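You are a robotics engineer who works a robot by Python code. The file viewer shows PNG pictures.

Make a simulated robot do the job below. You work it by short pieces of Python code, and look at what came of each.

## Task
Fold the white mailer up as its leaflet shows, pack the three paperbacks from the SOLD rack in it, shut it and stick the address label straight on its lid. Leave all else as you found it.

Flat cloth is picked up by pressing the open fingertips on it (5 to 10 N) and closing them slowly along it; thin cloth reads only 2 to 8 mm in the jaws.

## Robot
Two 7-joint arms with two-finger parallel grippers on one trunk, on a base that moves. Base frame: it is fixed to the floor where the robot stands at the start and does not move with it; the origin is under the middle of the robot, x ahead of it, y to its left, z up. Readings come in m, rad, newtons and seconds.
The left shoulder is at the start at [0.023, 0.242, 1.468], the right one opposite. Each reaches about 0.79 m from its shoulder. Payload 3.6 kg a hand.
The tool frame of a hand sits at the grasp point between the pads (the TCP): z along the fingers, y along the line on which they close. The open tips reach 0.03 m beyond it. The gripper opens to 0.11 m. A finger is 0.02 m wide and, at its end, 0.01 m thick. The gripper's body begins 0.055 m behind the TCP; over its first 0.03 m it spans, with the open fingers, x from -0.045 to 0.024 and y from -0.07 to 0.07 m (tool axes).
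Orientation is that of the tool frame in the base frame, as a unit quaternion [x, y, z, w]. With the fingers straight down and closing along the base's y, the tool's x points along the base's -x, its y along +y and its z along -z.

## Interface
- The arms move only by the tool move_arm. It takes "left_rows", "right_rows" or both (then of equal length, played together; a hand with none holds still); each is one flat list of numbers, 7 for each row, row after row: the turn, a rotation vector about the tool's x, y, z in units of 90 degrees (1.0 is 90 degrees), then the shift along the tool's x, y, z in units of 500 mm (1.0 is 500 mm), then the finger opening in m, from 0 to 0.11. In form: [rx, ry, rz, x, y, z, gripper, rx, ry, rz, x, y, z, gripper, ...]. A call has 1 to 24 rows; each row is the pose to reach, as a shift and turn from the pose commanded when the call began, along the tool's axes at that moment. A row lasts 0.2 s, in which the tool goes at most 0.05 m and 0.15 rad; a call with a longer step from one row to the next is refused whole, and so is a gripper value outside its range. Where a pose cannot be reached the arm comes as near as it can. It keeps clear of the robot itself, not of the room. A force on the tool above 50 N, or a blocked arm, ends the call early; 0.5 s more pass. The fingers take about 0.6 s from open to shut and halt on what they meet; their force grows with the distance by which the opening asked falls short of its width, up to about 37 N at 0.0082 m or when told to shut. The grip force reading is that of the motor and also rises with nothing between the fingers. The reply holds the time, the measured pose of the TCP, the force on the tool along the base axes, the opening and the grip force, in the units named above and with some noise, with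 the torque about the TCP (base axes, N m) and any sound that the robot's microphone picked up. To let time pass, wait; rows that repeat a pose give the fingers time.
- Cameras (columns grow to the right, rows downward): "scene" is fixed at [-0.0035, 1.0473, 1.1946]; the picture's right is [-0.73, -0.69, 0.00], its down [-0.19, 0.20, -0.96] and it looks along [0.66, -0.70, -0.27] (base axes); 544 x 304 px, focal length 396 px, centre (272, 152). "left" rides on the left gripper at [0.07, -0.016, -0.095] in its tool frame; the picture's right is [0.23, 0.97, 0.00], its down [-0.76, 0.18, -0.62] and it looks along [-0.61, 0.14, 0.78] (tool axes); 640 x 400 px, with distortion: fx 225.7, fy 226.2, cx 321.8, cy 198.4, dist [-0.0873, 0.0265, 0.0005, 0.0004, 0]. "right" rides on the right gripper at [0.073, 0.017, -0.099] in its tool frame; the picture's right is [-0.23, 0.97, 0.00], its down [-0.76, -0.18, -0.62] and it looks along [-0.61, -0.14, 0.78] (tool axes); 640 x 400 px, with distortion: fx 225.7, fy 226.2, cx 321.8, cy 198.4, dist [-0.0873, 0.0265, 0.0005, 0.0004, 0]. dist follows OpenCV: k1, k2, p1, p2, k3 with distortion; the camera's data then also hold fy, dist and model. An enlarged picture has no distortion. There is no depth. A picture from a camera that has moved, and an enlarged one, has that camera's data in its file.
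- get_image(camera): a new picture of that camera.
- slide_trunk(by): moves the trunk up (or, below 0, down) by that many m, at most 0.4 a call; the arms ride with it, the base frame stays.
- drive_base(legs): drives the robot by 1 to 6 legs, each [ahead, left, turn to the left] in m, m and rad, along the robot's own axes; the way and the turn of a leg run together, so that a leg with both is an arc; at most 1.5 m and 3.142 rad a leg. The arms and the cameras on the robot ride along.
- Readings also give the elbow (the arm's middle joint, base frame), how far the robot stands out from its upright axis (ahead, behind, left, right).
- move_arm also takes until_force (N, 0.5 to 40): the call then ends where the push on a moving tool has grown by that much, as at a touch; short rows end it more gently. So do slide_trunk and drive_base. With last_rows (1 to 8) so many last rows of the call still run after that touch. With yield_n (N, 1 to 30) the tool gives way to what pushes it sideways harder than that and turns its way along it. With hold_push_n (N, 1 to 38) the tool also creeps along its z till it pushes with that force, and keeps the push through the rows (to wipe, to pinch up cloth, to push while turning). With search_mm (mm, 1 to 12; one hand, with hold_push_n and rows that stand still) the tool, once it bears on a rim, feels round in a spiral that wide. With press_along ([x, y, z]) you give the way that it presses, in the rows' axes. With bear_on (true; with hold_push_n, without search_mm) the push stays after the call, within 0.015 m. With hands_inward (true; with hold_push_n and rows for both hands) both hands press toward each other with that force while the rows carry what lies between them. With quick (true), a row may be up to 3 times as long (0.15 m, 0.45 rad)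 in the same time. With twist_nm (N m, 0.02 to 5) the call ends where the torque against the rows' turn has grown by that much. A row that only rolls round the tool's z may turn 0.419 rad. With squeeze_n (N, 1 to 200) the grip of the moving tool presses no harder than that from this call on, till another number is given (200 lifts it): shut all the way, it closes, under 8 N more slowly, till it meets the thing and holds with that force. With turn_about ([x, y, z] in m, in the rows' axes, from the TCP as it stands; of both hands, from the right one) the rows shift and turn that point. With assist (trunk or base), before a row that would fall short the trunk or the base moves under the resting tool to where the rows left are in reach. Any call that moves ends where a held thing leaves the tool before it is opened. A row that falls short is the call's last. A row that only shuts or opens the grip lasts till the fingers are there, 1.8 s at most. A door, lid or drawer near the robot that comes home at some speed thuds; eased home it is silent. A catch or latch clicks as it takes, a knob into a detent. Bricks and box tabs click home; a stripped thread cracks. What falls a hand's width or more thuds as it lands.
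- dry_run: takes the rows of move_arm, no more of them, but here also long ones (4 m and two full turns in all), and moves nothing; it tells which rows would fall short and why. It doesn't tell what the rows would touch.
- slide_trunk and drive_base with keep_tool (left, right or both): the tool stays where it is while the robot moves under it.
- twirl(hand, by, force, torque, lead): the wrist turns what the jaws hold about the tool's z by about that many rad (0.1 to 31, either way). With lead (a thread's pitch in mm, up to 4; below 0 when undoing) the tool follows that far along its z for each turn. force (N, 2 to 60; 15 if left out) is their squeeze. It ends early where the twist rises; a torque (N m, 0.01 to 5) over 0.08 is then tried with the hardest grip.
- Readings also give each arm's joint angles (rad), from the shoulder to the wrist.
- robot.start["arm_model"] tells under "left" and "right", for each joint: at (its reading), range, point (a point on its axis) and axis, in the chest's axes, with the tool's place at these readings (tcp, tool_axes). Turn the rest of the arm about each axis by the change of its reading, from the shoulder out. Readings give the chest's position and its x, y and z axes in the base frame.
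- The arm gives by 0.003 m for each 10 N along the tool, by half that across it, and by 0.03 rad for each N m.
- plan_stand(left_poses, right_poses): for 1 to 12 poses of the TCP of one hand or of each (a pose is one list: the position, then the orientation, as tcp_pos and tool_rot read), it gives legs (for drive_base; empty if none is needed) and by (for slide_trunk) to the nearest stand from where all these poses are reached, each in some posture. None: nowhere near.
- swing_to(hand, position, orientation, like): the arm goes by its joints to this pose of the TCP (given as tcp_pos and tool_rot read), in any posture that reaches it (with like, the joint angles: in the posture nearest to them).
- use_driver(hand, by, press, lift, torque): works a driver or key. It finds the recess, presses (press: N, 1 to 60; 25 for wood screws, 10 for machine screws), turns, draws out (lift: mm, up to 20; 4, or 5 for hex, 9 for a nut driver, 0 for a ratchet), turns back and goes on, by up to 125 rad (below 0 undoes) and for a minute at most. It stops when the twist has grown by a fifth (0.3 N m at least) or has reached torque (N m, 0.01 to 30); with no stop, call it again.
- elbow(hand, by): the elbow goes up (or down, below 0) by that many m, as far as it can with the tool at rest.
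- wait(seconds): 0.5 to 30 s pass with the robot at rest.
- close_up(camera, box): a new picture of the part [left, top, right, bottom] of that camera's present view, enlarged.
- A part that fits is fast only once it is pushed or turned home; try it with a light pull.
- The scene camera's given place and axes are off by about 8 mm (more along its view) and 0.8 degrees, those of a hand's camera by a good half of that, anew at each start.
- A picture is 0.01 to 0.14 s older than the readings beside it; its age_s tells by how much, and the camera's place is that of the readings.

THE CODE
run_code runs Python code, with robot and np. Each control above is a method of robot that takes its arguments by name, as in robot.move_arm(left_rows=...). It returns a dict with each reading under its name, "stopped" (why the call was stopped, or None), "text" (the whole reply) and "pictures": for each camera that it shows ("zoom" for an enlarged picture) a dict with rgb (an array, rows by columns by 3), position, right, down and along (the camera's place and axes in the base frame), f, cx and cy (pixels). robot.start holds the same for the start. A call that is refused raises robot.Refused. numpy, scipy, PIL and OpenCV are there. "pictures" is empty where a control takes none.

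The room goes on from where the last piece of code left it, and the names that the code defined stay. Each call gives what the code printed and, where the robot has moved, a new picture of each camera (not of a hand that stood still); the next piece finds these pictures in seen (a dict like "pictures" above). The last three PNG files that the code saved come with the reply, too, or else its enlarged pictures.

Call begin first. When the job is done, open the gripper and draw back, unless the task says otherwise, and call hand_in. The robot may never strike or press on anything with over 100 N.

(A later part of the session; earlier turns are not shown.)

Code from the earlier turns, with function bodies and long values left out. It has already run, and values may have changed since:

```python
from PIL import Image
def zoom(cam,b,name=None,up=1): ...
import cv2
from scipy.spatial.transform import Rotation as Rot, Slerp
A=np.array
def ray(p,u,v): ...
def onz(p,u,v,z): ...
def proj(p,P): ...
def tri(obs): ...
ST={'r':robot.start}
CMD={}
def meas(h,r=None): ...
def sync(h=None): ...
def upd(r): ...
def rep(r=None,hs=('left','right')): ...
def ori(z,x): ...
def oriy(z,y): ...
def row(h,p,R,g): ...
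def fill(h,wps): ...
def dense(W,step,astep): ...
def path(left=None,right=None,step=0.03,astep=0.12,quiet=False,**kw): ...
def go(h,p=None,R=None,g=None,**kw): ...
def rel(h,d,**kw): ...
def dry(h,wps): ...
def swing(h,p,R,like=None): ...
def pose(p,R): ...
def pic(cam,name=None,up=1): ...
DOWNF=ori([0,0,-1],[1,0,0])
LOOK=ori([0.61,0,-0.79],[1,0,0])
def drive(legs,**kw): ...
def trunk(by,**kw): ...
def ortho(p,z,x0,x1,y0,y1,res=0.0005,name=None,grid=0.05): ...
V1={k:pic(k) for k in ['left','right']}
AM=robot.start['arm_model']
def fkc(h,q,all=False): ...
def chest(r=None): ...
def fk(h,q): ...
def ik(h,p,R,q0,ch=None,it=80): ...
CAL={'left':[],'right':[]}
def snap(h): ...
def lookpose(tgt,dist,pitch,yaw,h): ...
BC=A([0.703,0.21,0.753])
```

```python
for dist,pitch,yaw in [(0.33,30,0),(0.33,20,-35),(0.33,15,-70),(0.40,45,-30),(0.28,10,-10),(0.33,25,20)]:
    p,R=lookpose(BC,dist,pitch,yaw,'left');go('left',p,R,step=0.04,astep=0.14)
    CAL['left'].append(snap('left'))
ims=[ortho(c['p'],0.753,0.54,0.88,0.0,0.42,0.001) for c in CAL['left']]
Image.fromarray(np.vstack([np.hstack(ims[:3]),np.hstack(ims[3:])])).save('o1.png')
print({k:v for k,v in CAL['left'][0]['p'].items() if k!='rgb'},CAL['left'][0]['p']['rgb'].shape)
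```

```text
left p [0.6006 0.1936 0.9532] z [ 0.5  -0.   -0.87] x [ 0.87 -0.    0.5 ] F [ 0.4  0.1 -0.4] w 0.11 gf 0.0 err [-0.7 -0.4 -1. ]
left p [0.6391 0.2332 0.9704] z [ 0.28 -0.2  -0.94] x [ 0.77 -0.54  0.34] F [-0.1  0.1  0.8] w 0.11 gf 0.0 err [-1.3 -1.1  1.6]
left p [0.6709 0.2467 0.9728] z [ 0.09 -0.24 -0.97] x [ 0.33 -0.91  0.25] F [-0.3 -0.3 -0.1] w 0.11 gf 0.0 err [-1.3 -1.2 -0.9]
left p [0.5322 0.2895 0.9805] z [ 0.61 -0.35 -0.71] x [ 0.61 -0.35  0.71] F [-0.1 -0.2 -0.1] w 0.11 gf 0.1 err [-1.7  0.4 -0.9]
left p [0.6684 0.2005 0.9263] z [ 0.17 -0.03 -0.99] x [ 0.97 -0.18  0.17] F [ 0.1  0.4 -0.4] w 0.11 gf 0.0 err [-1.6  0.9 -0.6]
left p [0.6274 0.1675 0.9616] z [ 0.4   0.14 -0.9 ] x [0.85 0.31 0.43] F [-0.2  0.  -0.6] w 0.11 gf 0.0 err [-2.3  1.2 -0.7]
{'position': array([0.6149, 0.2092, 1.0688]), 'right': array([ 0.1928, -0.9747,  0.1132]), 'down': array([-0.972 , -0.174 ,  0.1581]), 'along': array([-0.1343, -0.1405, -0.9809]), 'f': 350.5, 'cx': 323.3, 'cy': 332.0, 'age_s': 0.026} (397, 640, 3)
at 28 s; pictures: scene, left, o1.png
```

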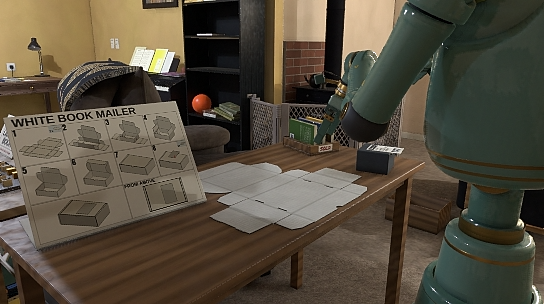

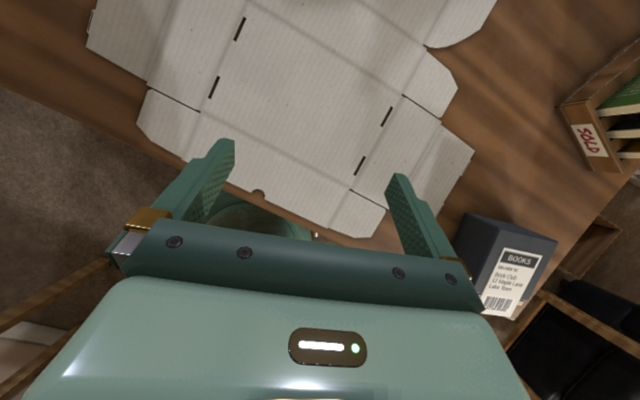

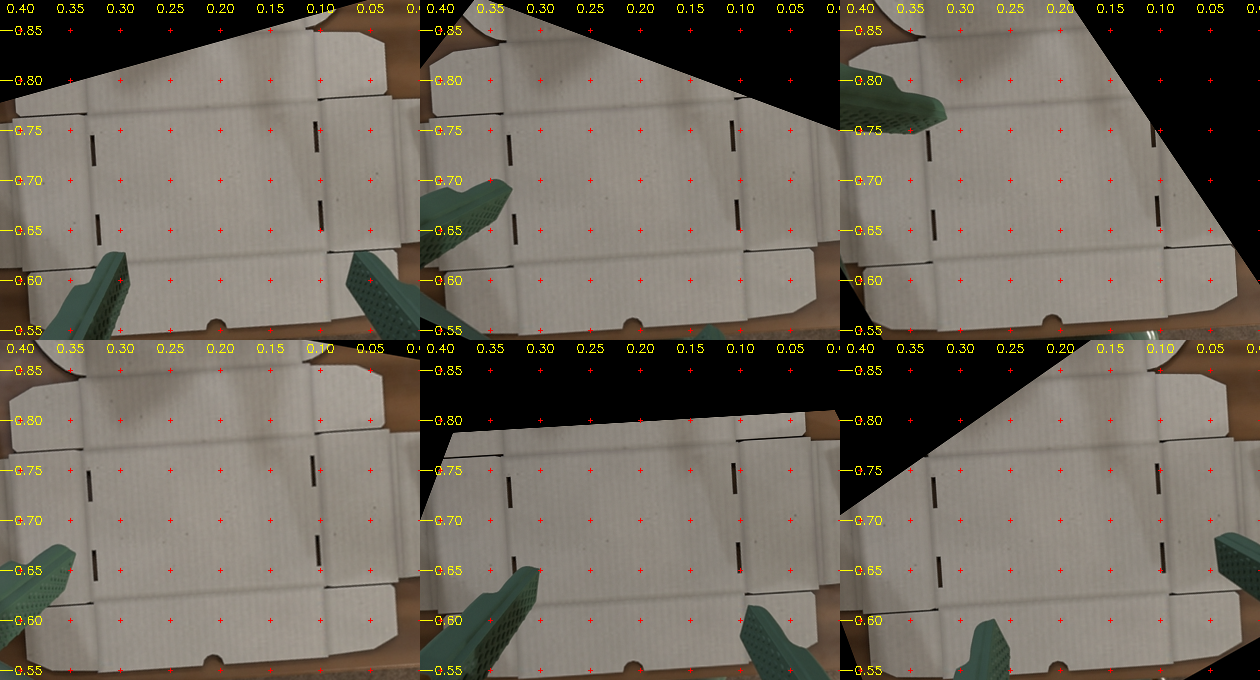

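```python
go('left',[0.58,0.48,1.02],LOOK,step=0.04,astep=0.14)
for dist,pitch,yaw in [(0.33,30,20),(0.33,20,45),(0.33,15,80),(0.40,45,30),(0.28,10,10),(0.33,25,-15)]:
    p,R=lookpose(BC+A([0.01,0,0]),dist,pitch,yaw,'right');t=dry('right',[(p,R)])
    if 'every row' not in t: print(t);continue
    go('right',p,R,step=0.04,astep=0.14)
    CAL['right'].append(snap('right'))
ims=[ortho(c['p'],0.753,0.54,0.88,0.0,0.42,0.001) for c in CAL['right']]
while len(ims)<6: ims.append(ims[0]*0)
Image.fromarray(np.vstack([np.hstack(ims[:3]),np.hstack(ims[3:])])).save('o1.png')
```

```text
left p [0.5796 0.4804 1.0194] z [ 0.62 -0.   -0.79] x [ 0.79 -0.    0.62] F [0.2 0.  0.8] w 0.11 gf 0.0 err [-0.4  0.4 -0.6]
right p [0.613  0.1943 0.9471] z [ 0.47  0.16 -0.87] x [0.81 0.29 0.5 ] F [ 0.4  0.8 -0.8] w 0.1099 gf 0.1 err [ 2.   3.3 -2.1]
right p [0.6554 0.1768 0.9623] z [ 0.24  0.24 -0.94] x [0.67 0.67 0.34] F [-0.2 -0.5 -0.4] w 0.1099 gf 0.1 err [ 1.6  1.9 -1.7]
right p [0.6883 0.1668 0.967 ] z [ 0.05  0.25 -0.97] x [0.17 0.95 0.26] F [0.  0.9 0. ] w 0.1099 gf 0.0 err [ 0.4  1.2 -2. ]
right p [0.5436 0.1353 0.9741] z [ 0.62  0.35 -0.71] x [0.61 0.35 0.71] F [0.9 0.8 0.2] w 0.1099 gf 0.1 err [-0.5  3.2 -2.3]
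right p [0.6797 0.2228 0.921 ] z [ 0.17  0.02 -0.98] x [0.97 0.17 0.17] F [-0.5 -0.2 -0.4] w 0.1099 gf 0.1 err [ 2.1  1.8 -1.5]
right p [0.6346 0.249  0.9564] z [ 0.41 -0.12 -0.9 ] x [ 0.87 -0.23  0.43] F [ 1.1 -0.3  0. ] w 0.1099 gf 0.1 err [-0.9  0.6 -1. ]
at 43 s; pictures: scene, right, left, o1.png
```

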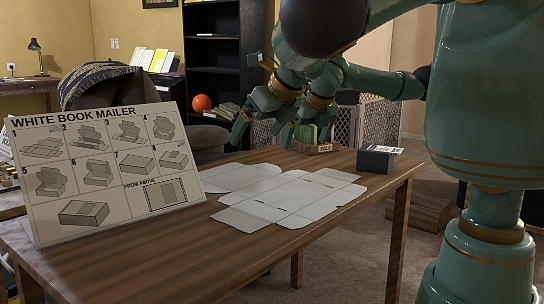

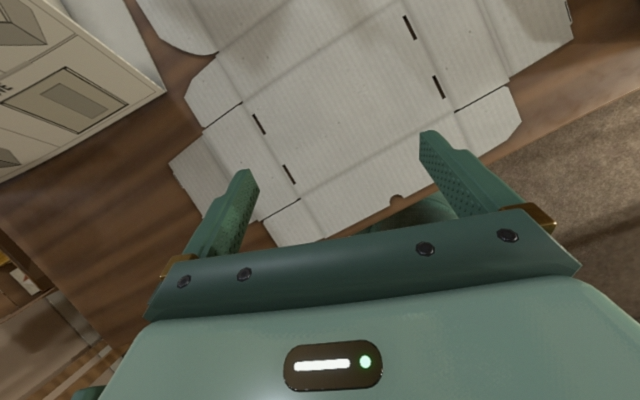

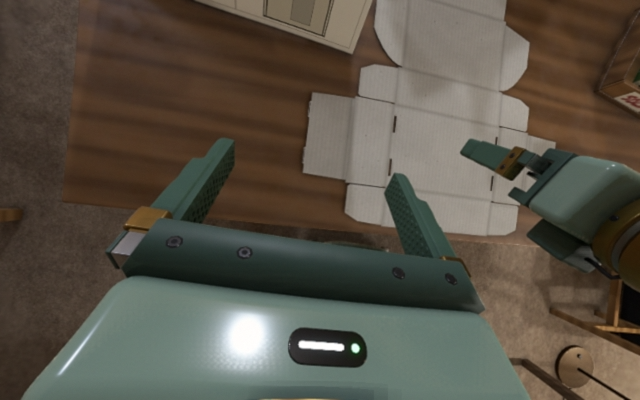

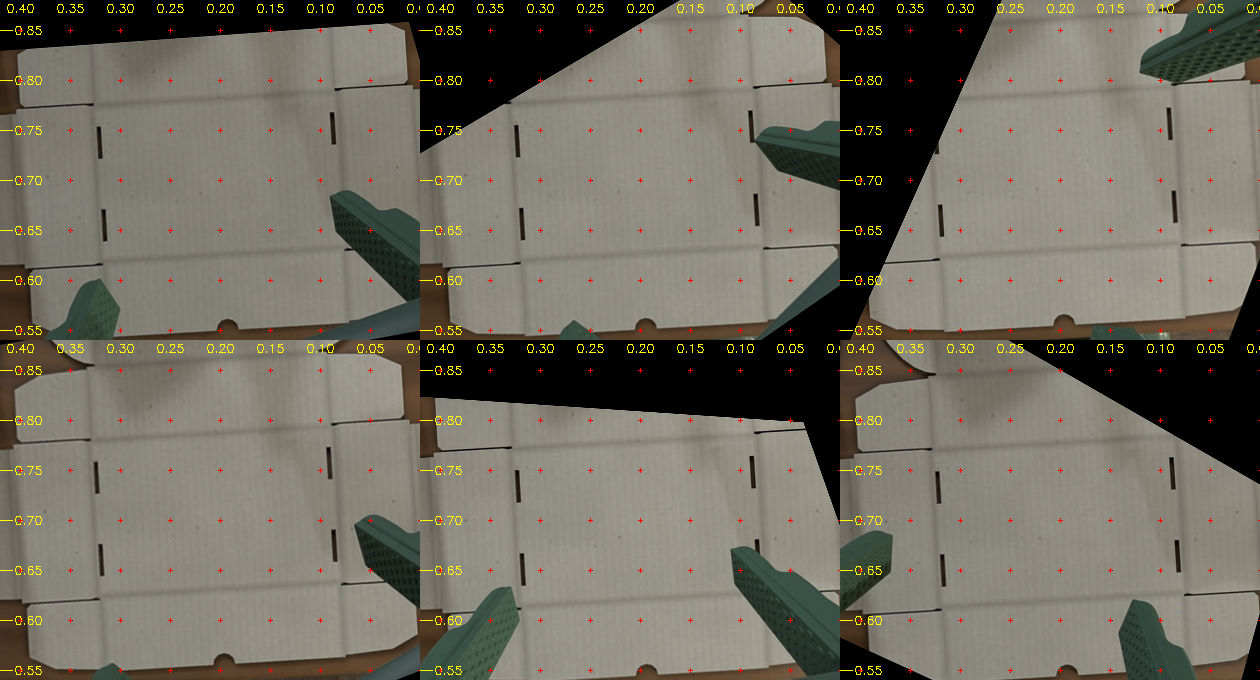

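```python
path(left=[([0.62,0.55,0.83],DOWNF,0.0)],right=[([0.68,0.17,0.83],DOWNF,0.0)],step=0.04,astep=0.14)
for h in ['left','right']:
    r=rel(h,[0,0,-0.07],step=0.005,until_force=3)
    r=upd(robot.wait(seconds=0.6));rep(r,[h]);print(r['text'].split('\n')[-3:])
    rel(h,[0,0,0.04])
```

```text
left p [0.6177 0.5498 0.8284] z [-0.   -0.01 -1.  ] x [ 1.    0.01 -0.  ] F [ 0.1  0.1 -0.5] w 0.0 gf 28.4 err [-2.3 -0.2 -1.6]
right p [0.68   0.1716 0.8264] z [-0. -0. -1.] x [ 1.   -0.01  0.  ] F [-0.8  0.1 -0.6] w 0.0 gf 29.4 err [ 0.   1.6 -3.6]
left p [0.6199 0.5512 0.7899] z [ 0. -0. -1.] x [ 1.  0. -0.] F [-1.   0.4  2.6] w 0.0 gf 28.4 err [0. 0. 0.]
STOP: stopped in row 10 (left hand): the force on the tool changed by as much as was asked; the commanded pose now lies on the row's line, as far along as the tool got ["stopped in row 10 (left hand): the force on the tool changed by as much as was asked; the commanded pose now lies on the row's line, as far along as the tool got"]
left p [0.6199 0.5513 0.7899] z [ 0. -0. -1.] x [ 1.  0. -0.] F [0.  0.1 2.9] w 0.0 gf 28.4 err [0.  0.1 0. ]
['stands out: [0.581, 0.291, 0.514, 0.309]', 'chest position: [0.2181, 0.15, 1.3178]', 'chest axes: [[0.9984, 0.0, -0.056], [0.0, 1.0, -0.0001], [0.056, 0.0001, 0.9984]]']
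left p [0.6176 0.5507 0.8287] z [ 0. -0. -1.] x [1. 0. 0.] F [ 0.2  0.6 -0.2] w 0.0 gf 28.8 err [-2.3 -0.5 -1.2]
right p [0.6795 0.1697 0.8168] z [ 0. -0. -1.] x [ 1.   -0.01  0.  ] F [-0.1 -0.1 -0.3] w 0.0 gf 28.6 err [-0.5 -0.3 56.8]
STOP: None ["right hand out of reach, approached as far as the arm can: row 3 (row 3: the arm would meet the robot's body; short by 0.004 m and 0.0 rad)"]
right p [0.6794 0.1698 0.8168] z [ 0. -0. -1.] x [ 1.   -0.01  0.  ] F [ 0.6 -0.7  0.1] w 0.0 gf 28.4 err [-0.6 -0.2 56.8]
['stands out: [0.581, 0.291, 0.534, 0.31]', 'chest position: [0.2183, 0.1502, 1.3178]', 'chest axes: [[0.9984, 0.0, -0.0562], [-0.0001, 1.0, -0.0002], [0.0562, 0.0002, 0.9984]]']
right p [0.6795 0.1707 0.8583] z [ 0. -0. -1.] x [ 1.   -0.01  0.  ] F [0.1 0.2 0. ] w 0.0 gf 28.7 err [-0.5  0.7 58.3]
at 51 s; pictures: scene, right, left
```

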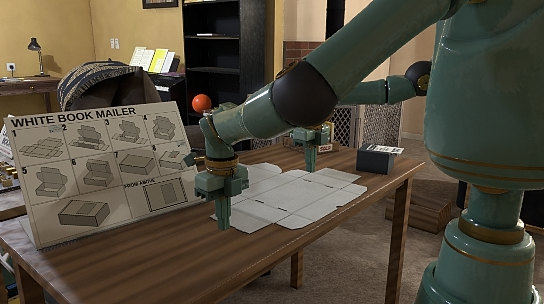

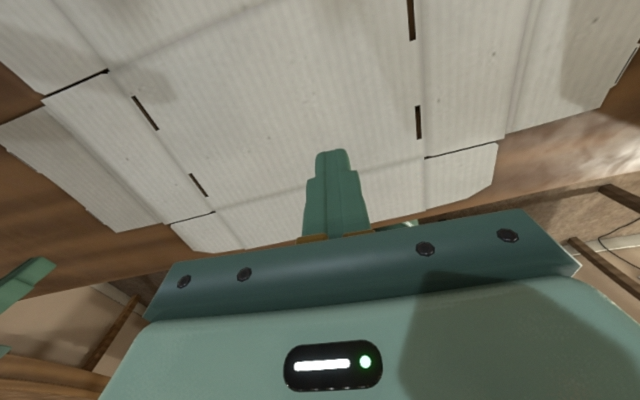

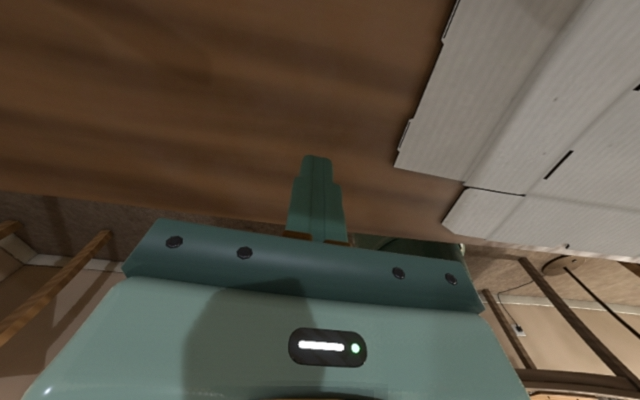

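```python
def path(left=None,right=None,step=0.03,astep=0.12,quiet=False,**kw):
    W={h:fill(h,w) for h,w in (('left',left),('right',right)) if w}
    D=dense(W,step,astep);n=len(next(iter(D.values())))
    for i in range(0,n,24):
        args={h+'_rows':[float(v) for q in D[h][i:i+24] for v in row(h,*q)] for h in D}
        r=upd(robot.move_arm(**args,**kw))
        for h in D: CMD[h]=list(D[h][i:i+24][-1])
        r['bad']=bool(r['stopped']) or 'out of reach' in r['text']
        if r['bad']:
            for h in D: sync(h)
            break
        if 'hold_push_n' in kw or 'yield_n' in kw:
            for h in D: sync(h)
    if not quiet or r['bad']: rep(r,list(D))
    return r
def elbow(h,by):
    r=upd(robot.elbow(hand=h,by=by));rep(r,[h]);print(r[h+'_elbow'],r[h+'_joint angles'])
sync('right');print(ST['r']['right_elbow'],ST['r']['right_joint angles'])
elbow('right',0.12)
go('right',[0.68,0.17,0.81],DOWNF)
r=rel('right',[0,0,-0.04],step=0.005,until_force=3)
r=upd(robot.wait(seconds=0.6));rep(r,['right'])
rel('right',[0,0,0.08])
```

```text
[0.4439, 0.0152, 1.1035] [0.735, -0.3, -0.555, 0.754, 2.719, 1.778, 0.052]
right p [0.6791 0.1703 0.858 ] z [ 0. -0. -1.] x [ 1.   -0.01  0.  ] F [-0.3  0.5 -0.3] w 0.0 gf 28.8 err [-0.4 -0.4 -0.3]
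[0.4423, 0.0143, 1.1033] [0.733, -0.298, -0.555, 0.756, 2.719, 1.78, 0.052]
right p [0.6798 0.1707 0.8087] z [ 0.  0. -1.] x [1. 0. 0.] F [ 0.8  0.1 -0.2] w 0.0 gf 28.9 err [-0.2  0.7 -1.3]
right p [0.68   0.1708 0.8088] z [ 0.  0. -1.] x [1. 0. 0.] F [ 0.3 -0.3 -0.3] w 0.0 gf 29.3 err [0. 0. 0.]
STOP: None ['right hand out of reach, approached as far as the arm can: row 1 (row 1: joint 2, 5 at its end (1 is at the shoulder); short by 0.006 m and 0.0 rad)']
right p [0.68   0.1709 0.8088] z [ 0.  0. -1.] x [1. 0. 0.] F [-0.4  0.   0.4] w 0.0 gf 28.8 err [0.  0.1 0. ]
right p [0.68   0.1709 0.8088] z [ 0.  0. -1.] x [1. 0. 0.] F [-0.2 -0.3 -0.3] w 0.0 gf 28.8 err [0. 0. 0.]
STOP: None ["right hand out of reach, approached as far as the arm can: row 1 (row 1: the arm would meet the robot's body; short by 0.027 m and 0.0 rad)"]
at 54 s; pictures: scene, right
```

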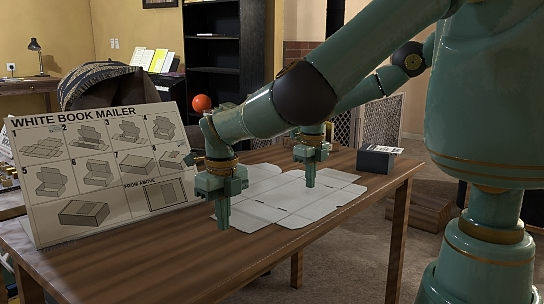

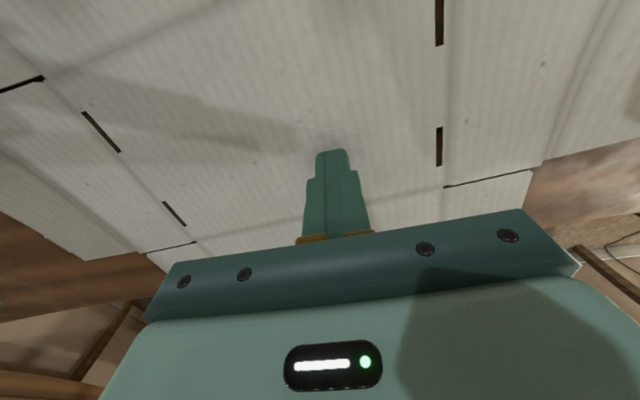

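```python
from scipy.optimize import least_squares
from scipy import ndimage as ndi
def slots(p,guess,z=0.763):
    out={}
    for i,g in enumerate(guess):
        res=0.0003;x0,x1,y0,y1=g[0]-0.032,g[0]+0.032,g[1]-0.018,g[1]+0.018
        im=ortho(p,z,x0,x1,y0,y1,res,grid=0).astype(float).mean(2)
        bg=np.median(im);m=im<bg*0.6
        lab,n=ndi.label(m)
        for k in range(1,n+1):
            ii,jj=np.nonzero(lab==k);L=(ii.max()-ii.min())*res;W=(jj.max()-jj.min())*res
            if 0.027<L<0.035 and W<0.008 and ii.min()>1 and jj.min()>1 and ii.max()<im.shape[0]-2 and jj.max()<im.shape[1]-2:
                P=[x1-ii.mean()*res,y1-jj.mean()*res,z];out[i]=proj(p,P)[0]
    return out
G=[(0.733,0.324),(0.653,0.319),(0.748,0.098),(0.667,0.093)]
OBS=[]
for h in CAL:
    for c in CAL[h]:
        s=slots(c['p'],G);OBS.append((h,c['p'],s));print(h,list(s))
def corr(p,x):
    B=np.stack([p['right'],p['down'],p['along']],1)
    U,_,Vt=np.linalg.svd(B);B=U@Vt
    B2=B@Rot.from_rotvec(x[3:6]).as_matrix()
    q=dict(p);q['position']=A(p['position'])+B@x[:3];q['right'],q['down'],q['along']=B2[:,0],B2[:,1],B2[:,2]
    return q
def resid(x,zs=0.0005):
    P=x[12:].reshape(4,3);o=[]
    for h,p,s in OBS:
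        q=corr(p,x[:6] if h=='left' else x[6:12])
        for i,uv in s.items(): o+=list((proj(q,P[i])[0]-uv)/0.5)
    o+=list(x[[0,1,2,6,7,8]]/0.005)+list(x[[3,4,5,9,10,11]]/0.009)+list((P[:,2]-0.763)/zs)
    return A(o)
x0=np.r_[np.zeros(12),A([[*g,0.763] for g in G]).ravel()]
for zs in [0.01,0.0007]:
    sol=least_squares(resid,x0,args=(zs,));print(sol.x[:12].reshape(2,6),sol.x[12:].reshape(4,3),np.std(sol.fun[:-16])*0.5)
print(np.sqrt(np.diag(np.linalg.inv(sol.jac.T@sol.jac))))
```

```text
left [0, 1, 2, 3]
left [0, 1, 2, 3]
left [0, 1, 3]
left [0, 1]
left [0, 2, 3]
left [0, 1, 2, 3]
right [0, 1, 2]
right [0, 1, 3]
right [1, 2, 3]
right [0, 1, 2, 3]
right [0, 1, 2]
right [0, 1, 2, 3]
[[ 0.0046  0.0052 -0.0183  0.0086  0.0008  0.0109]
 [-0.0045  0.0017 -0.0042  0.0021 -0.0126  0.0025]] [[0.736  0.3279 0.7632]
 [0.6543 0.3228 0.7634]
 [0.7482 0.0972 0.7631]
 [0.6667 0.0935 0.7651]] 0.7665011854103398
[[ 0.0044  0.0045 -0.0176  0.0075  0.0008  0.0114]
 [-0.0044  0.0012 -0.0036  0.0013 -0.0129  0.0032]] [[0.736  0.3276 0.763 ]
 [0.6544 0.3227 0.7631]
 [0.748  0.0974 0.763 ]
 [0.6668 0.0934 0.7639]] 0.7742656189989915
[0.0012 0.0013 0.0016 0.0031 0.0037 0.0054 0.0009 0.0011 0.0016 0.0026 0.0028 0.0055 0.0007 0.0007 0.0005 0.0007 0.0007 0.0005 0.0007 0.0007 0.0005
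 0.0007 0.0007 0.0005]
at 54 s; pictures: none, as the robot has not moved
```

```python
CX={'left':sol.x[:6].copy(),'right':sol.x[6:12].copy()}
print(ST['r']['left_joint angles'])
print(dry('right',[([0.67,0.12,0.82],DOWNF),([0.66,0.0,0.9],DOWNF),([0.62,-0.1,1.0],DOWNF)]))
path(right=[([0.67,0.12,0.82],DOWNF),([0.66,0.0,0.9],DOWNF),([0.6,-0.1,1.02],DOWNF)],left=[([0.62,0.55,0.87],),([0.62,0.53,0.9],),([0.6,0.5,0.95],)])
print(ST['r']['left_joint angles'],ST['r']['right_joint angles'])
for h in ['left','right']:
    p=corr(pic(h),CX[h]);t,R=meas(h)
    print(h,proj(p,t+R.apply([[0.01,0.01,0.03],[0.01,-0.01,0.03],[0.01,0,0.03]])))
    zoom(h,[260,120,390,250],f'z{h}.png')
```

```text
[0.499, 0.831, -0.778, 1.332, 1.391, -1.499, -2.398]
every row is in reach
left p [0.5979 0.4988 0.9498] z [ 0. -0. -1.] x [1. 0. 0.] F [ 0.3  0.7 -0.1] w 0.0 gf 28.6 err [-2.1 -1.2 -0.2]
right p [ 0.6004 -0.1012  1.0191] z [-0.01  0.   -1.  ] x [ 1.    0.   -0.01] F [0.  0.3 0.3] w 0.0 gf 28.8 err [ 0.4 -1.2 -0.9]
[0.592, 1.011, -0.808, 1.822, 1.642, -1.831, -1.936] [0.531, 0.586, -0.461, 1.984, 2.656, 2.88, -0.621]
left [[332.1356 155.8129]
 [303.3801 150.0576]
 [317.8797 152.9431]]
right [[341.6395 146.7182]
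 [311.52   153.2507]
 [326.4308 149.9972]]
at 58 s; pictures: scene, right, left, zleft.png, zright.png
```

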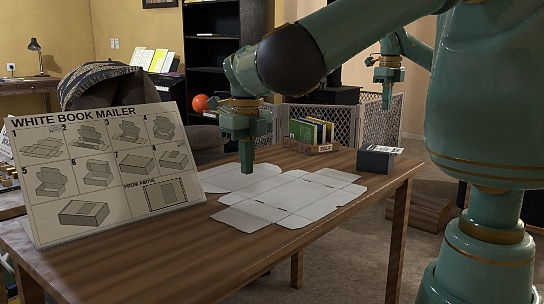

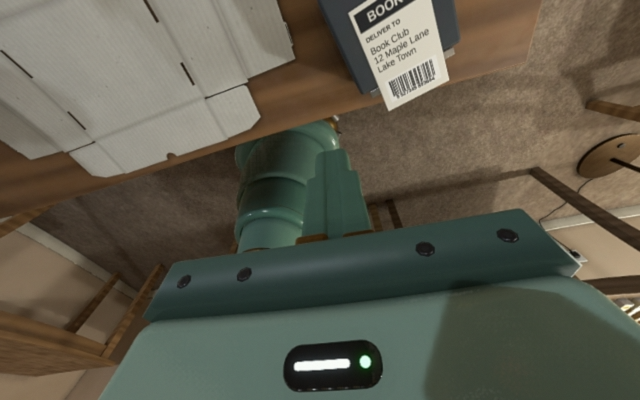

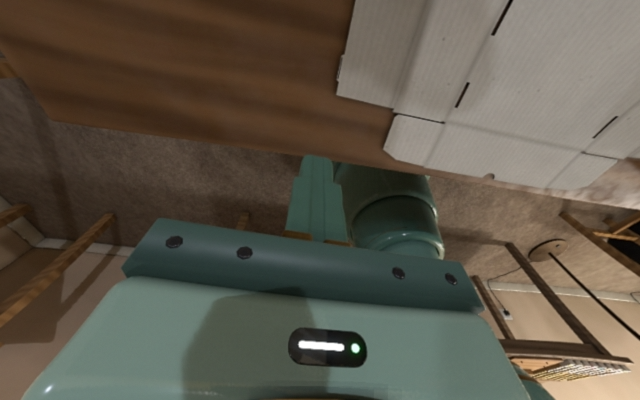

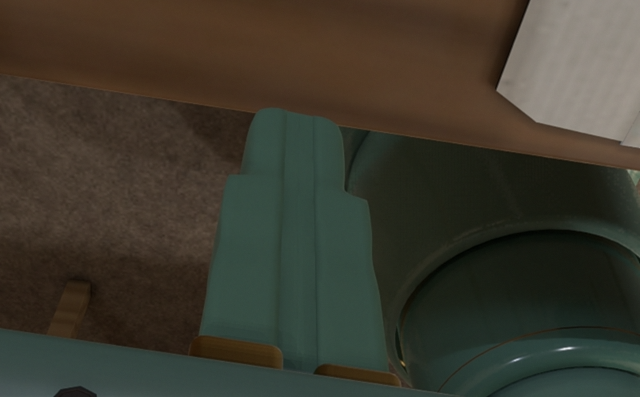

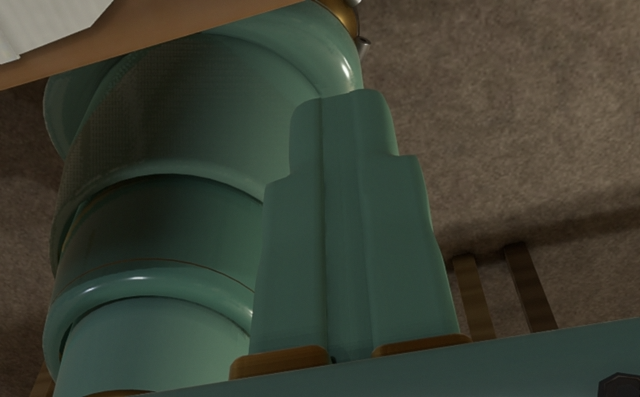

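```python
def iks(h,p,R,n=30,ch=None,seed=0,ref=None):
    rng=np.random.default_rng(seed);rg=A(AM[h]['range']);out=[]
    for k in range(n):
        q0=A([rng.uniform(0.2,1.2),rng.uniform(0.2,1.2),rng.uniform(-1.4,0.2),rng.uniform(0.8,2.2),rng.uniform(-2.5,2.5),rng.uniform(-2.5,2.5),rng.uniform(-2.5,2.5)])
        q,e=ik(h,p,R,q0,ch)
        if e<1e-3:
            m=np.minimum(q-rg[:,0],rg[:,1]-q)
            out.append((float(np.sum(0.1/(m+0.05)**1.5))+0.3/(abs(q[5])+0.1),q))
    out.sort(key=lambda t:t[0]);return out
for c,q in iks('right',[0.6,-0.1,1.0],LOOK)[:8]: print(round(c,2),q.round(2),fk('right',q)[2][3].round(2))
FZ={}
for h in ['left','right']:
    FZ[h,'c']=(zoom(h,[260,120,390,250]),meas(h))
path(left=[(None,None,0.11)],right=[(None,None,0.11)]);upd(robot.wait(seconds=1))
FZ['left','a']=(zoom('left',[170,120,280,230]),meas('left'));FZ['left','b']=(zoom('left',[360,150,470,260]),meas('left'))
FZ['right','a']=(zoom('right',[180,150,290,260]),meas('right'));FZ['right','b']=(zoom('right',[400,115,510,225]),meas('right'))
for h in ['left','right']:
    Image.fromarray(np.vstack([FZ[h,k][0]['rgb'] for k in 'cab'])).save(f'z{h}.png');print([FZ[h,k][0]['rgb'].shape for k in 'cab'])
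```

```text
1.27 [ 0.52  1.03 -0.98  2.31  0.78 -1.56 -1.5 ] [ 0.33 -0.35  1.16]
1.28 [ 0.35  0.95 -0.78  2.31  0.79 -1.61 -1.6 ] [ 0.32 -0.33  1.13]
1.29 [ 0.22  0.86 -0.61  2.31  0.79 -1.66 -1.71] [ 0.3  -0.32  1.11]
1.31 [ 0.12  0.74 -0.46  2.31  0.78 -1.72 -1.84] [ 0.28 -0.29  1.08]
1.34 [ 0.05  0.61 -0.34  2.31  0.77 -1.77 -1.96] [ 0.26 -0.26  1.06]
1.45 [-0.03  0.33 -0.15  2.31  0.71 -1.84 -2.23] [ 0.24 -0.19  1.02]
1.64 [-0.05  0.09 -0.02  2.31  0.65 -1.87 -2.47] [ 0.23 -0.12  1.  ]
1.69 [-0.05  0.06 -0.    2.31  0.64 -1.88 -2.5 ] [ 0.23 -0.11  1.  ]
left p [0.5991 0.4975 0.9506] z [-0. -0. -1.] x [ 1. -0. -0.] F [-0.5  0.7  0.3] w 0.1094 gf 0.1 err [-0.9 -2.5  0.6]
right p [ 0.6002 -0.1012  1.0195] z [-0.01 -0.   -1.  ] x [ 1.    0.   -0.01] F [0.  0.2 0. ] w 0.1096 gf 0.1 err [ 0.2 -1.2 -0.5]
[(397, 640, 3), (397, 640, 3), (397, 640, 3)]
[(397, 640, 3), (397, 640, 3), (397, 640, 3)]
at 60 s; pictures: scene, right, left, zleft.png, zright.png
```

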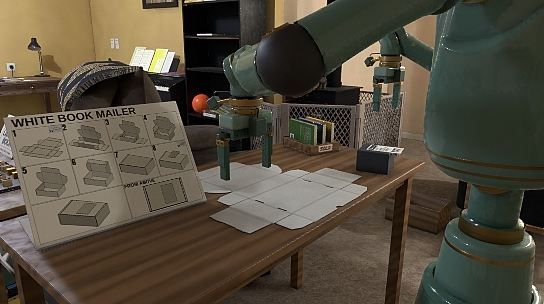

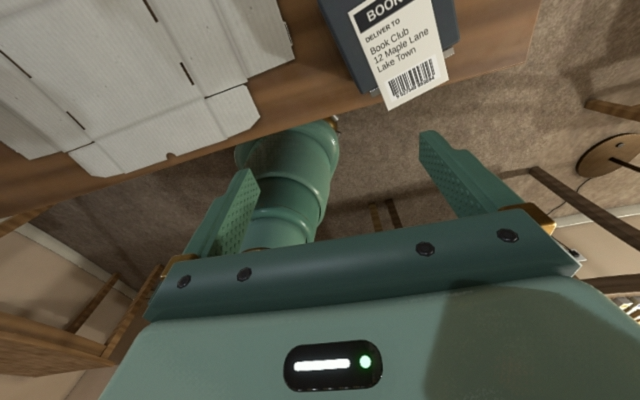

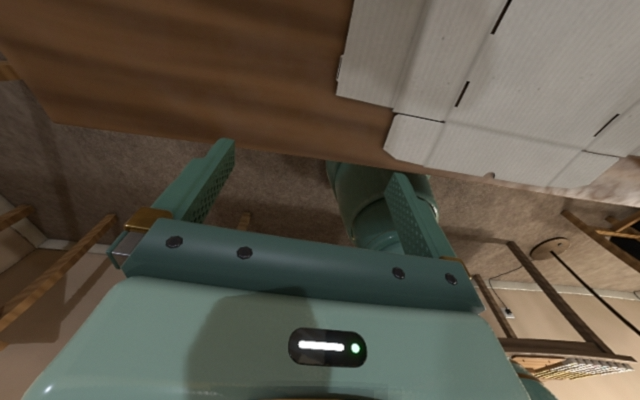

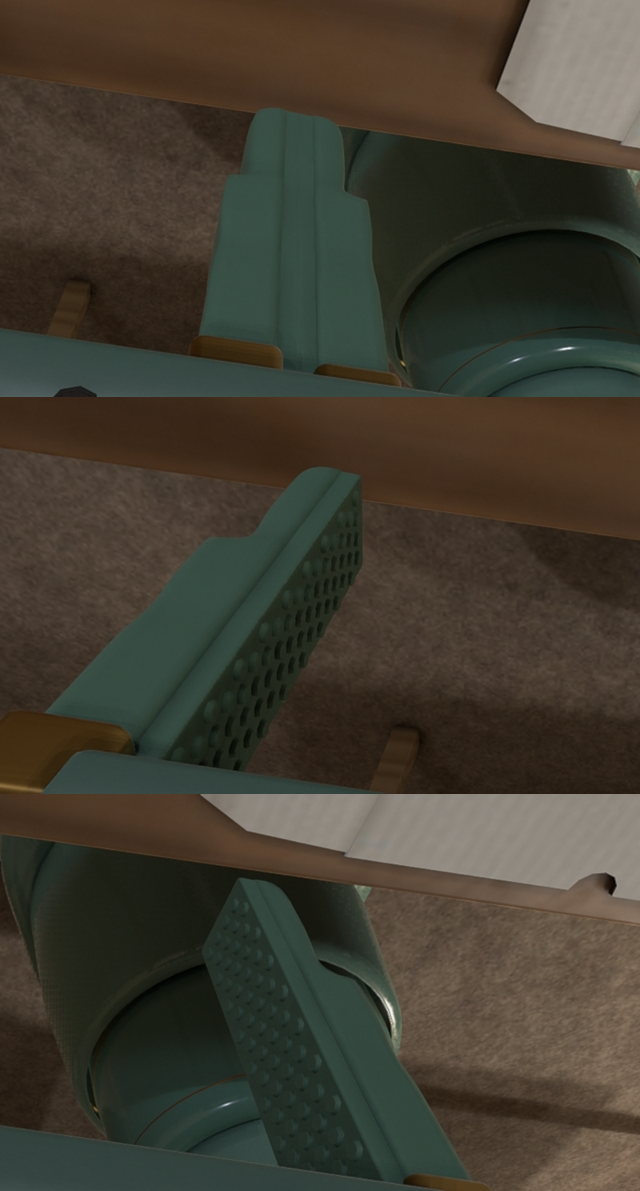

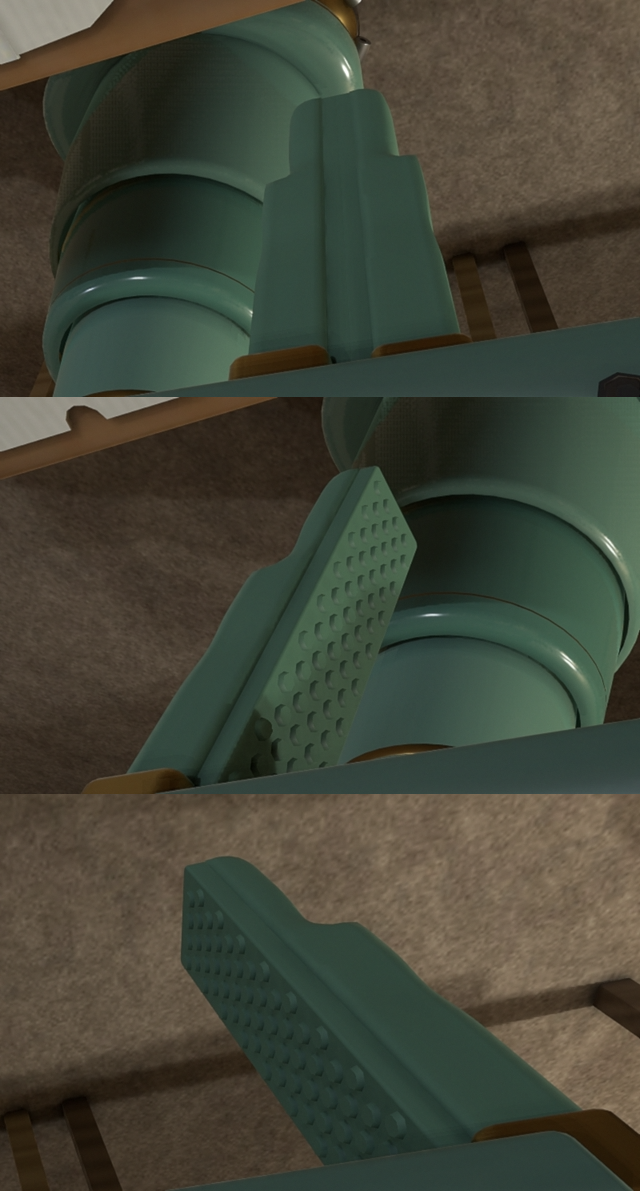

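```python
FO=[('left','a',1,-1,361,79),('left','a',-1,-1,363,168),('left','b',1,1,240,85),('left','b',-1,1,203,156),('left','c',1,0,300,113),
('right','a',1,-1,377,69),('right','a',-1,-1,417,148),('right','b',1,1,185,72),('right','b',-1,1,181,168),('right','c',1,0,336,94)]
def resid2(x):
    o=list(resid(x[:24],0.0007))
    for h,k,sx,sy,u,v in FO:
        p,(t,R)=FZ[h,k];q=corr(p,x[:6] if h=='left' else x[6:12])
        o+=list((proj(q,t+R.apply([sx*x[24],sy*0.055,x[25]]))[0]-[u,v])/2.0)
    return A(o+[(x[24]-0.01)/0.001,(x[25]-0.03)/0.001])
sol2=least_squares(resid2,np.r_[sol.x,0.01,0.03]);x=sol2.x
print(x[:12].reshape(2,6),x[12:24].reshape(4,3),x[24:],sol2.fun[-22:].round(1),np.std(sol2.fun[:-38])*0.5)
CX={'left':x[:6].copy(),'right':x[6:12].copy()};SL=x[12:24].reshape(4,3).copy()
swing('right',[0.62,-0.12,1.02],LOOK,like=[0.52,1.03,-0.98,2.31,0.78,-1.56,-1.5])
```

```text
[[ 0.0041  0.0032 -0.0151  0.0072  0.0024  0.0093]
 [-0.008   0.0015 -0.      0.0062 -0.0024  0.0048]] [[0.7353 0.3266 0.7631]
 [0.6546 0.3215 0.763 ]
 [0.7479 0.0985 0.763 ]
 [0.6673 0.0942 0.7638]] [0.0095 0.0289] [ 0.2  0.6 -0.2  0.7  0.4 -0.8  0.6  0.5 -0.8 -1.4  0.1  0.6 -0.1  0.1 -1.4 -0.2 -1.  -0.7 -0.8  1.1 -0.5 -1.1] 0.8328108681183951
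right p [ 0.6204 -0.1207  1.0201] z [ 0.61 -0.   -0.79] x [ 0.79 -0.    0.61] F [-0.5 -0.1 -0.3] w 0.1096 gf 0.1 err [ 0.4 -0.7  0.1]
[0.604, 1.093, -0.974, 2.283, 0.873, -1.508, -1.557]
at 65 s; pictures: scene, right
```

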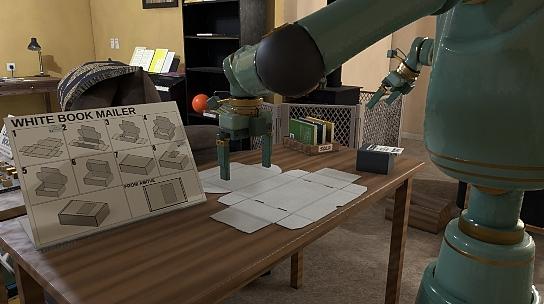

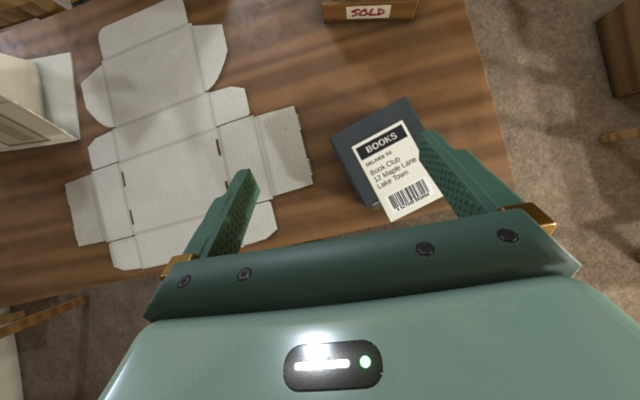

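```python
CX['scene']=np.zeros(6)
def pic(cam,name=None,up=1):
    p=corr(robot.get_image(camera=cam)['pictures'][cam],CX[cam]);p['cam']=cam
    if name:
        im=Image.fromarray(p['rgb']);im.resize((im.width*up,im.height*up),Image.LANCZOS).save(name)
    return p
def zoom(cam,b,name=None,up=1):
    p=corr(robot.close_up(camera=cam,box=[int(v) for v in b])['pictures']['zoom'],CX[cam]);p['cam']=cam
    if name:
        im=Image.fromarray(p['rgb']);im.resize((im.width*up,im.height*up),Image.LANCZOS).save(name)
    return p
TZ=0.76
BOX=dict(c=A([0.7013,0.2102,TZ]),yaw=np.radians(3.18))
def BR(): return Rot.from_euler('z',BOX['yaw'])
def W(u,v=None,w=None):
    P=A(u,float) if v is None else A([u,v,w],float)
    return BOX['c']+BR().apply(P)
def Bc(P): return BR().inv().apply(A(P)-BOX['c'])
def orthoB(ps,w,u0,u1,v0,v1,res=0.0005,name=None,grid=0.02):
    us=np.arange(u1,u0,-res);vs=np.arange(v1,v0,-res)
    U,V=np.meshgrid(us,vs,indexing='ij');P=W(np.stack([U.ravel(),V.ravel(),np.full(U.size,w)],1))
    im=np.zeros(U.shape+(3,),np.uint8)
    for p in (ps if isinstance(ps,list) else [ps]):
        uv=proj(p,P).astype(np.float32);a=uv[:,0].reshape(U.shape);b=uv[:,1].reshape(U.shape)
        ok=(a>0)&(b>0)&(a<p['rgb'].shape[1]-1)&(b<p['rgb'].shape[0]-1)
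        im[ok]=cv2.remap(p['rgb'],a,b,cv2.INTER_CUBIC)[ok]
    if grid:
        for x in np.arange(np.ceil(u0/grid)*grid,u1,grid):
            i=int(round((u1-x)/res));cv2.putText(im,f'{x*1000:.0f}',(2,i+4),0,0.35,(255,255,0),1)
            for y in np.arange(np.ceil(v0/grid)*grid,v1,grid):
                j=int(round((v1-y)/res));cv2.drawMarker(im,(j,i),(255,0,0),0,3,1)
        for y in np.arange(np.ceil(v0/grid)*grid,v1,grid):
            j=int(round((v1-y)/res));cv2.putText(im,f'{y*1000:.0f}',(j-12,12),0,0.35,(255,255,0),1)
    if name: Image.fromarray(im).save(name)
    return im
go('right',[0.6,-0.25,1.02])
go('left',[0.58,0.22,1.10],ori([0.64,0,-0.77],[1,0,0]),step=0.04,astep=0.14);upd(robot.wait(seconds=0.6))
P1=[zoom('left',b) for b in [[130,0,510,238],[180,0,340,100],[310,0,470,110],[150,80,330,200],[300,90,480,210]]]
orthoB(P1,0.003,-0.18,0.39,-0.30,0.30,0.0005,'o1.png')
```

```text
right p [ 0.6    -0.2497  1.0209] z [ 0.61 -0.   -0.79] x [ 0.79 -0.    0.61] F [ 0.8 -0.1 -0.3] w 0.1096 gf 0.1 err [0.  0.3 0.9]
left p [0.5782 0.2176 1.0984] z [ 0.64  0.   -0.77] x [ 0.77 -0.01  0.64] F [-0.3  1.   0.5] w 0.1094 gf 0.0 err [-1.8 -2.4 -1.6]
at 69 s; pictures: scene, right, left, o1.png
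```

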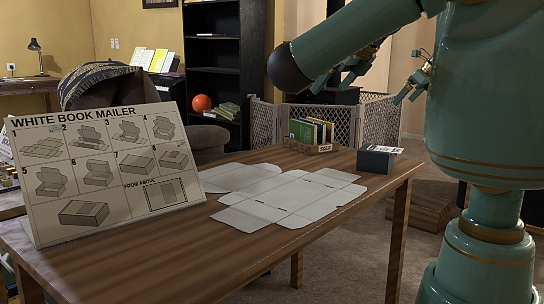

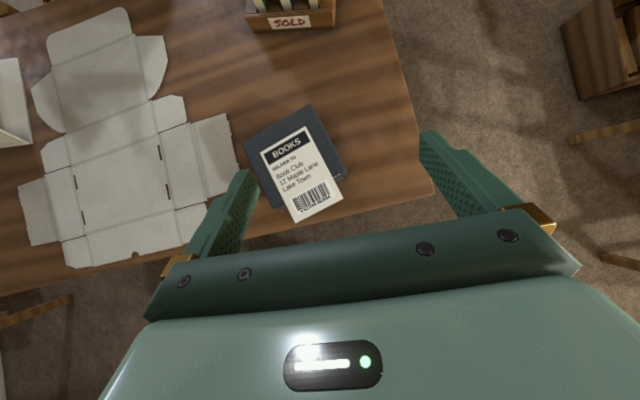

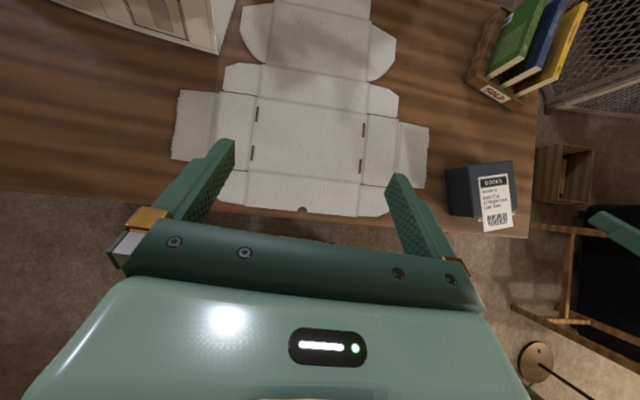

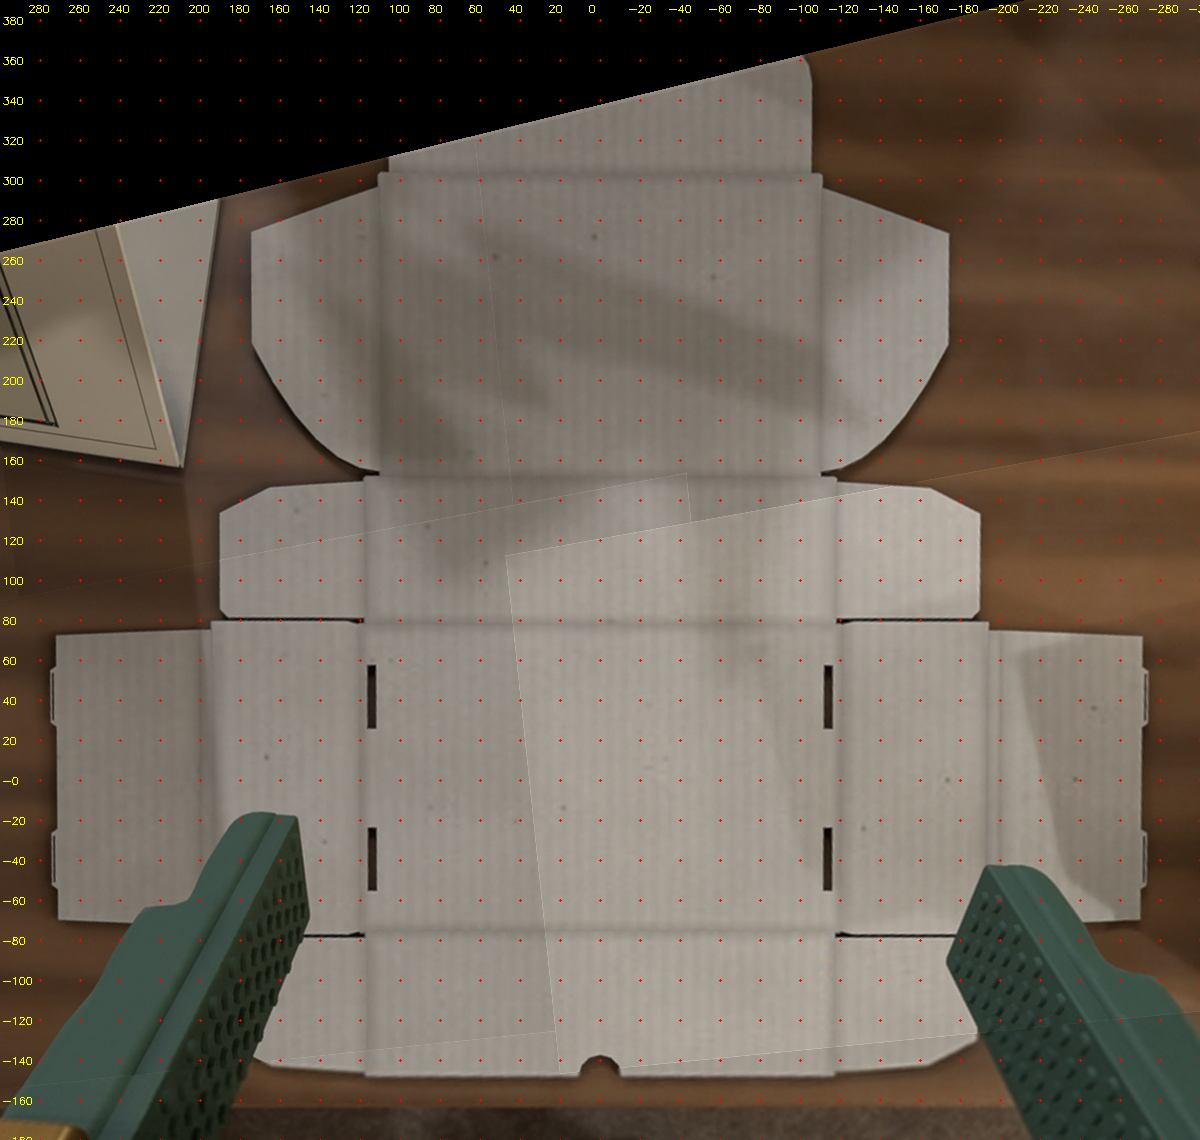

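```python
BOX['c']=W(0.001,0,0)
HW=0.0015
def mir(P): return [(u,-v) for u,v in P]
PAN={'base':(None,None,None,[(-77,-120),(77,-120),(77,120),(-77,120)]),
'F':('base',(-77,0),(0,1),[(-77,-117),(-149,-117),(-149,-10),(-139,0),(-149,10),(-149,117),(-77,117)]),
'B':('base',(77,0),(0,-1),[(77,-117),(151,-117),(151,117),(77,117)]),
'lid':('B',(151,0),(0,-1),[(151,-110),(302,-110),(302,110),(151,110)]),
'tuck':('lid',(302,0),(0,-1),[(302,-105),(347,-105),(361,-100),(367,-85),(367,85),(361,100),(347,105),(302,105)])}
for s,n in ((1,'L'),(-1,'R')):
    f=(lambda P:P) if s>0 else mir
    PAN['eF'+n]=('F',(0,117*s),(s,0),f([(-80,117),(-80,186),(-84,190),(-131,190),(-144,165),(-147,117)]))
    PAN['eB'+n]=('B',(0,117*s),(s,0),f([(80,117),(80,186),(84,190),(132,190),(145,165),(148,117)]))
    PAN['d'+n]=('lid',(0,110*s),(s,0),f([(153,110),(155,122),(168,141),(195,162),(217,174),(273,174),(296,110)]))
    PAN['s'+n]=('base',(0,120*s),(s,0),f([(-78,120),(-78,193),(78,193),(78,120)]))
    PAN['t'+n]=('s'+n,(0,193*s),(s,0),f([(-74,193),(-74,200),(74,200),(74,193)]))
    PAN['i'+n]=('t'+n,(0,200*s),(s,0),f([(-74,200),(-71,269),(-55,269),(-54,272),(-28,272),(-27,269),(27,269),(28,272),(54,272),(55,269),(71,269),(74,200)]))
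ANG={k:0.0 for k in PAN}
def PP(k,u,v,w=1.5,ang=None):
    ang={**ANG,**(ang or {})};P=A([u,v,w],float)/1000
    while PAN[k][0]:
        par,c,ax,_=PAN[k];c=A([c[0]/1000,c[1]/1000,HW])
        P=c+Rot.from_rotvec(A([ax[0],ax[1],0.])*np.radians(ang[k])).apply(P-c);k=par
    return W(P)
def over(p,name=None,ang=None,up=2,keys=None,pts=None):
    im=cv2.resize(p['rgb'],None,fx=up,fy=up,interpolation=cv2.INTER_CUBIC)
    for k in (keys if keys is not None else PAN):
        Q=A([PP(k,u,v,3,ang) for u,v in PAN[k][3]]);Q=np.vstack([Q,Q[:1]])
        Q=np.vstack([np.linspace(a,b,6) for a,b in zip(Q[:-1],Q[1:])])
        d=(Q-p['position'])@p['along'];dd=np.linalg.norm(Q-p['position'],axis=1);uv=(proj(p,Q)+0.5)*up-0.5
        for i in range(len(Q)-1):
            if min(d[i]/dd[i],d[i+1]/dd[i+1])>0.45: cv2.line(im,tuple((uv[i]*8).astype(int).tolist()),tuple((uv[i+1]*8).astype(int).tolist()),(255,0,0),1,cv2.LINE_AA,3)
    if pts is not None:
        for q in (proj(p,pts)+0.5)*up-0.5: cv2.drawMarker(im,(int(q[0]),int(q[1])),(0,255,255),0,9,1)
    if name: Image.fromarray(im).save(name)
    return im
SZ=[zoom('scene',b) for b in [[195,165,295,240],[280,155,380,225],[190,140,300,200]]]
for i,p in enumerate(SZ): over(p,f'z{i}.png',pts=SL)
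```

```text
at 69 s; pictures: z0.png, z1.png, z2.png
```

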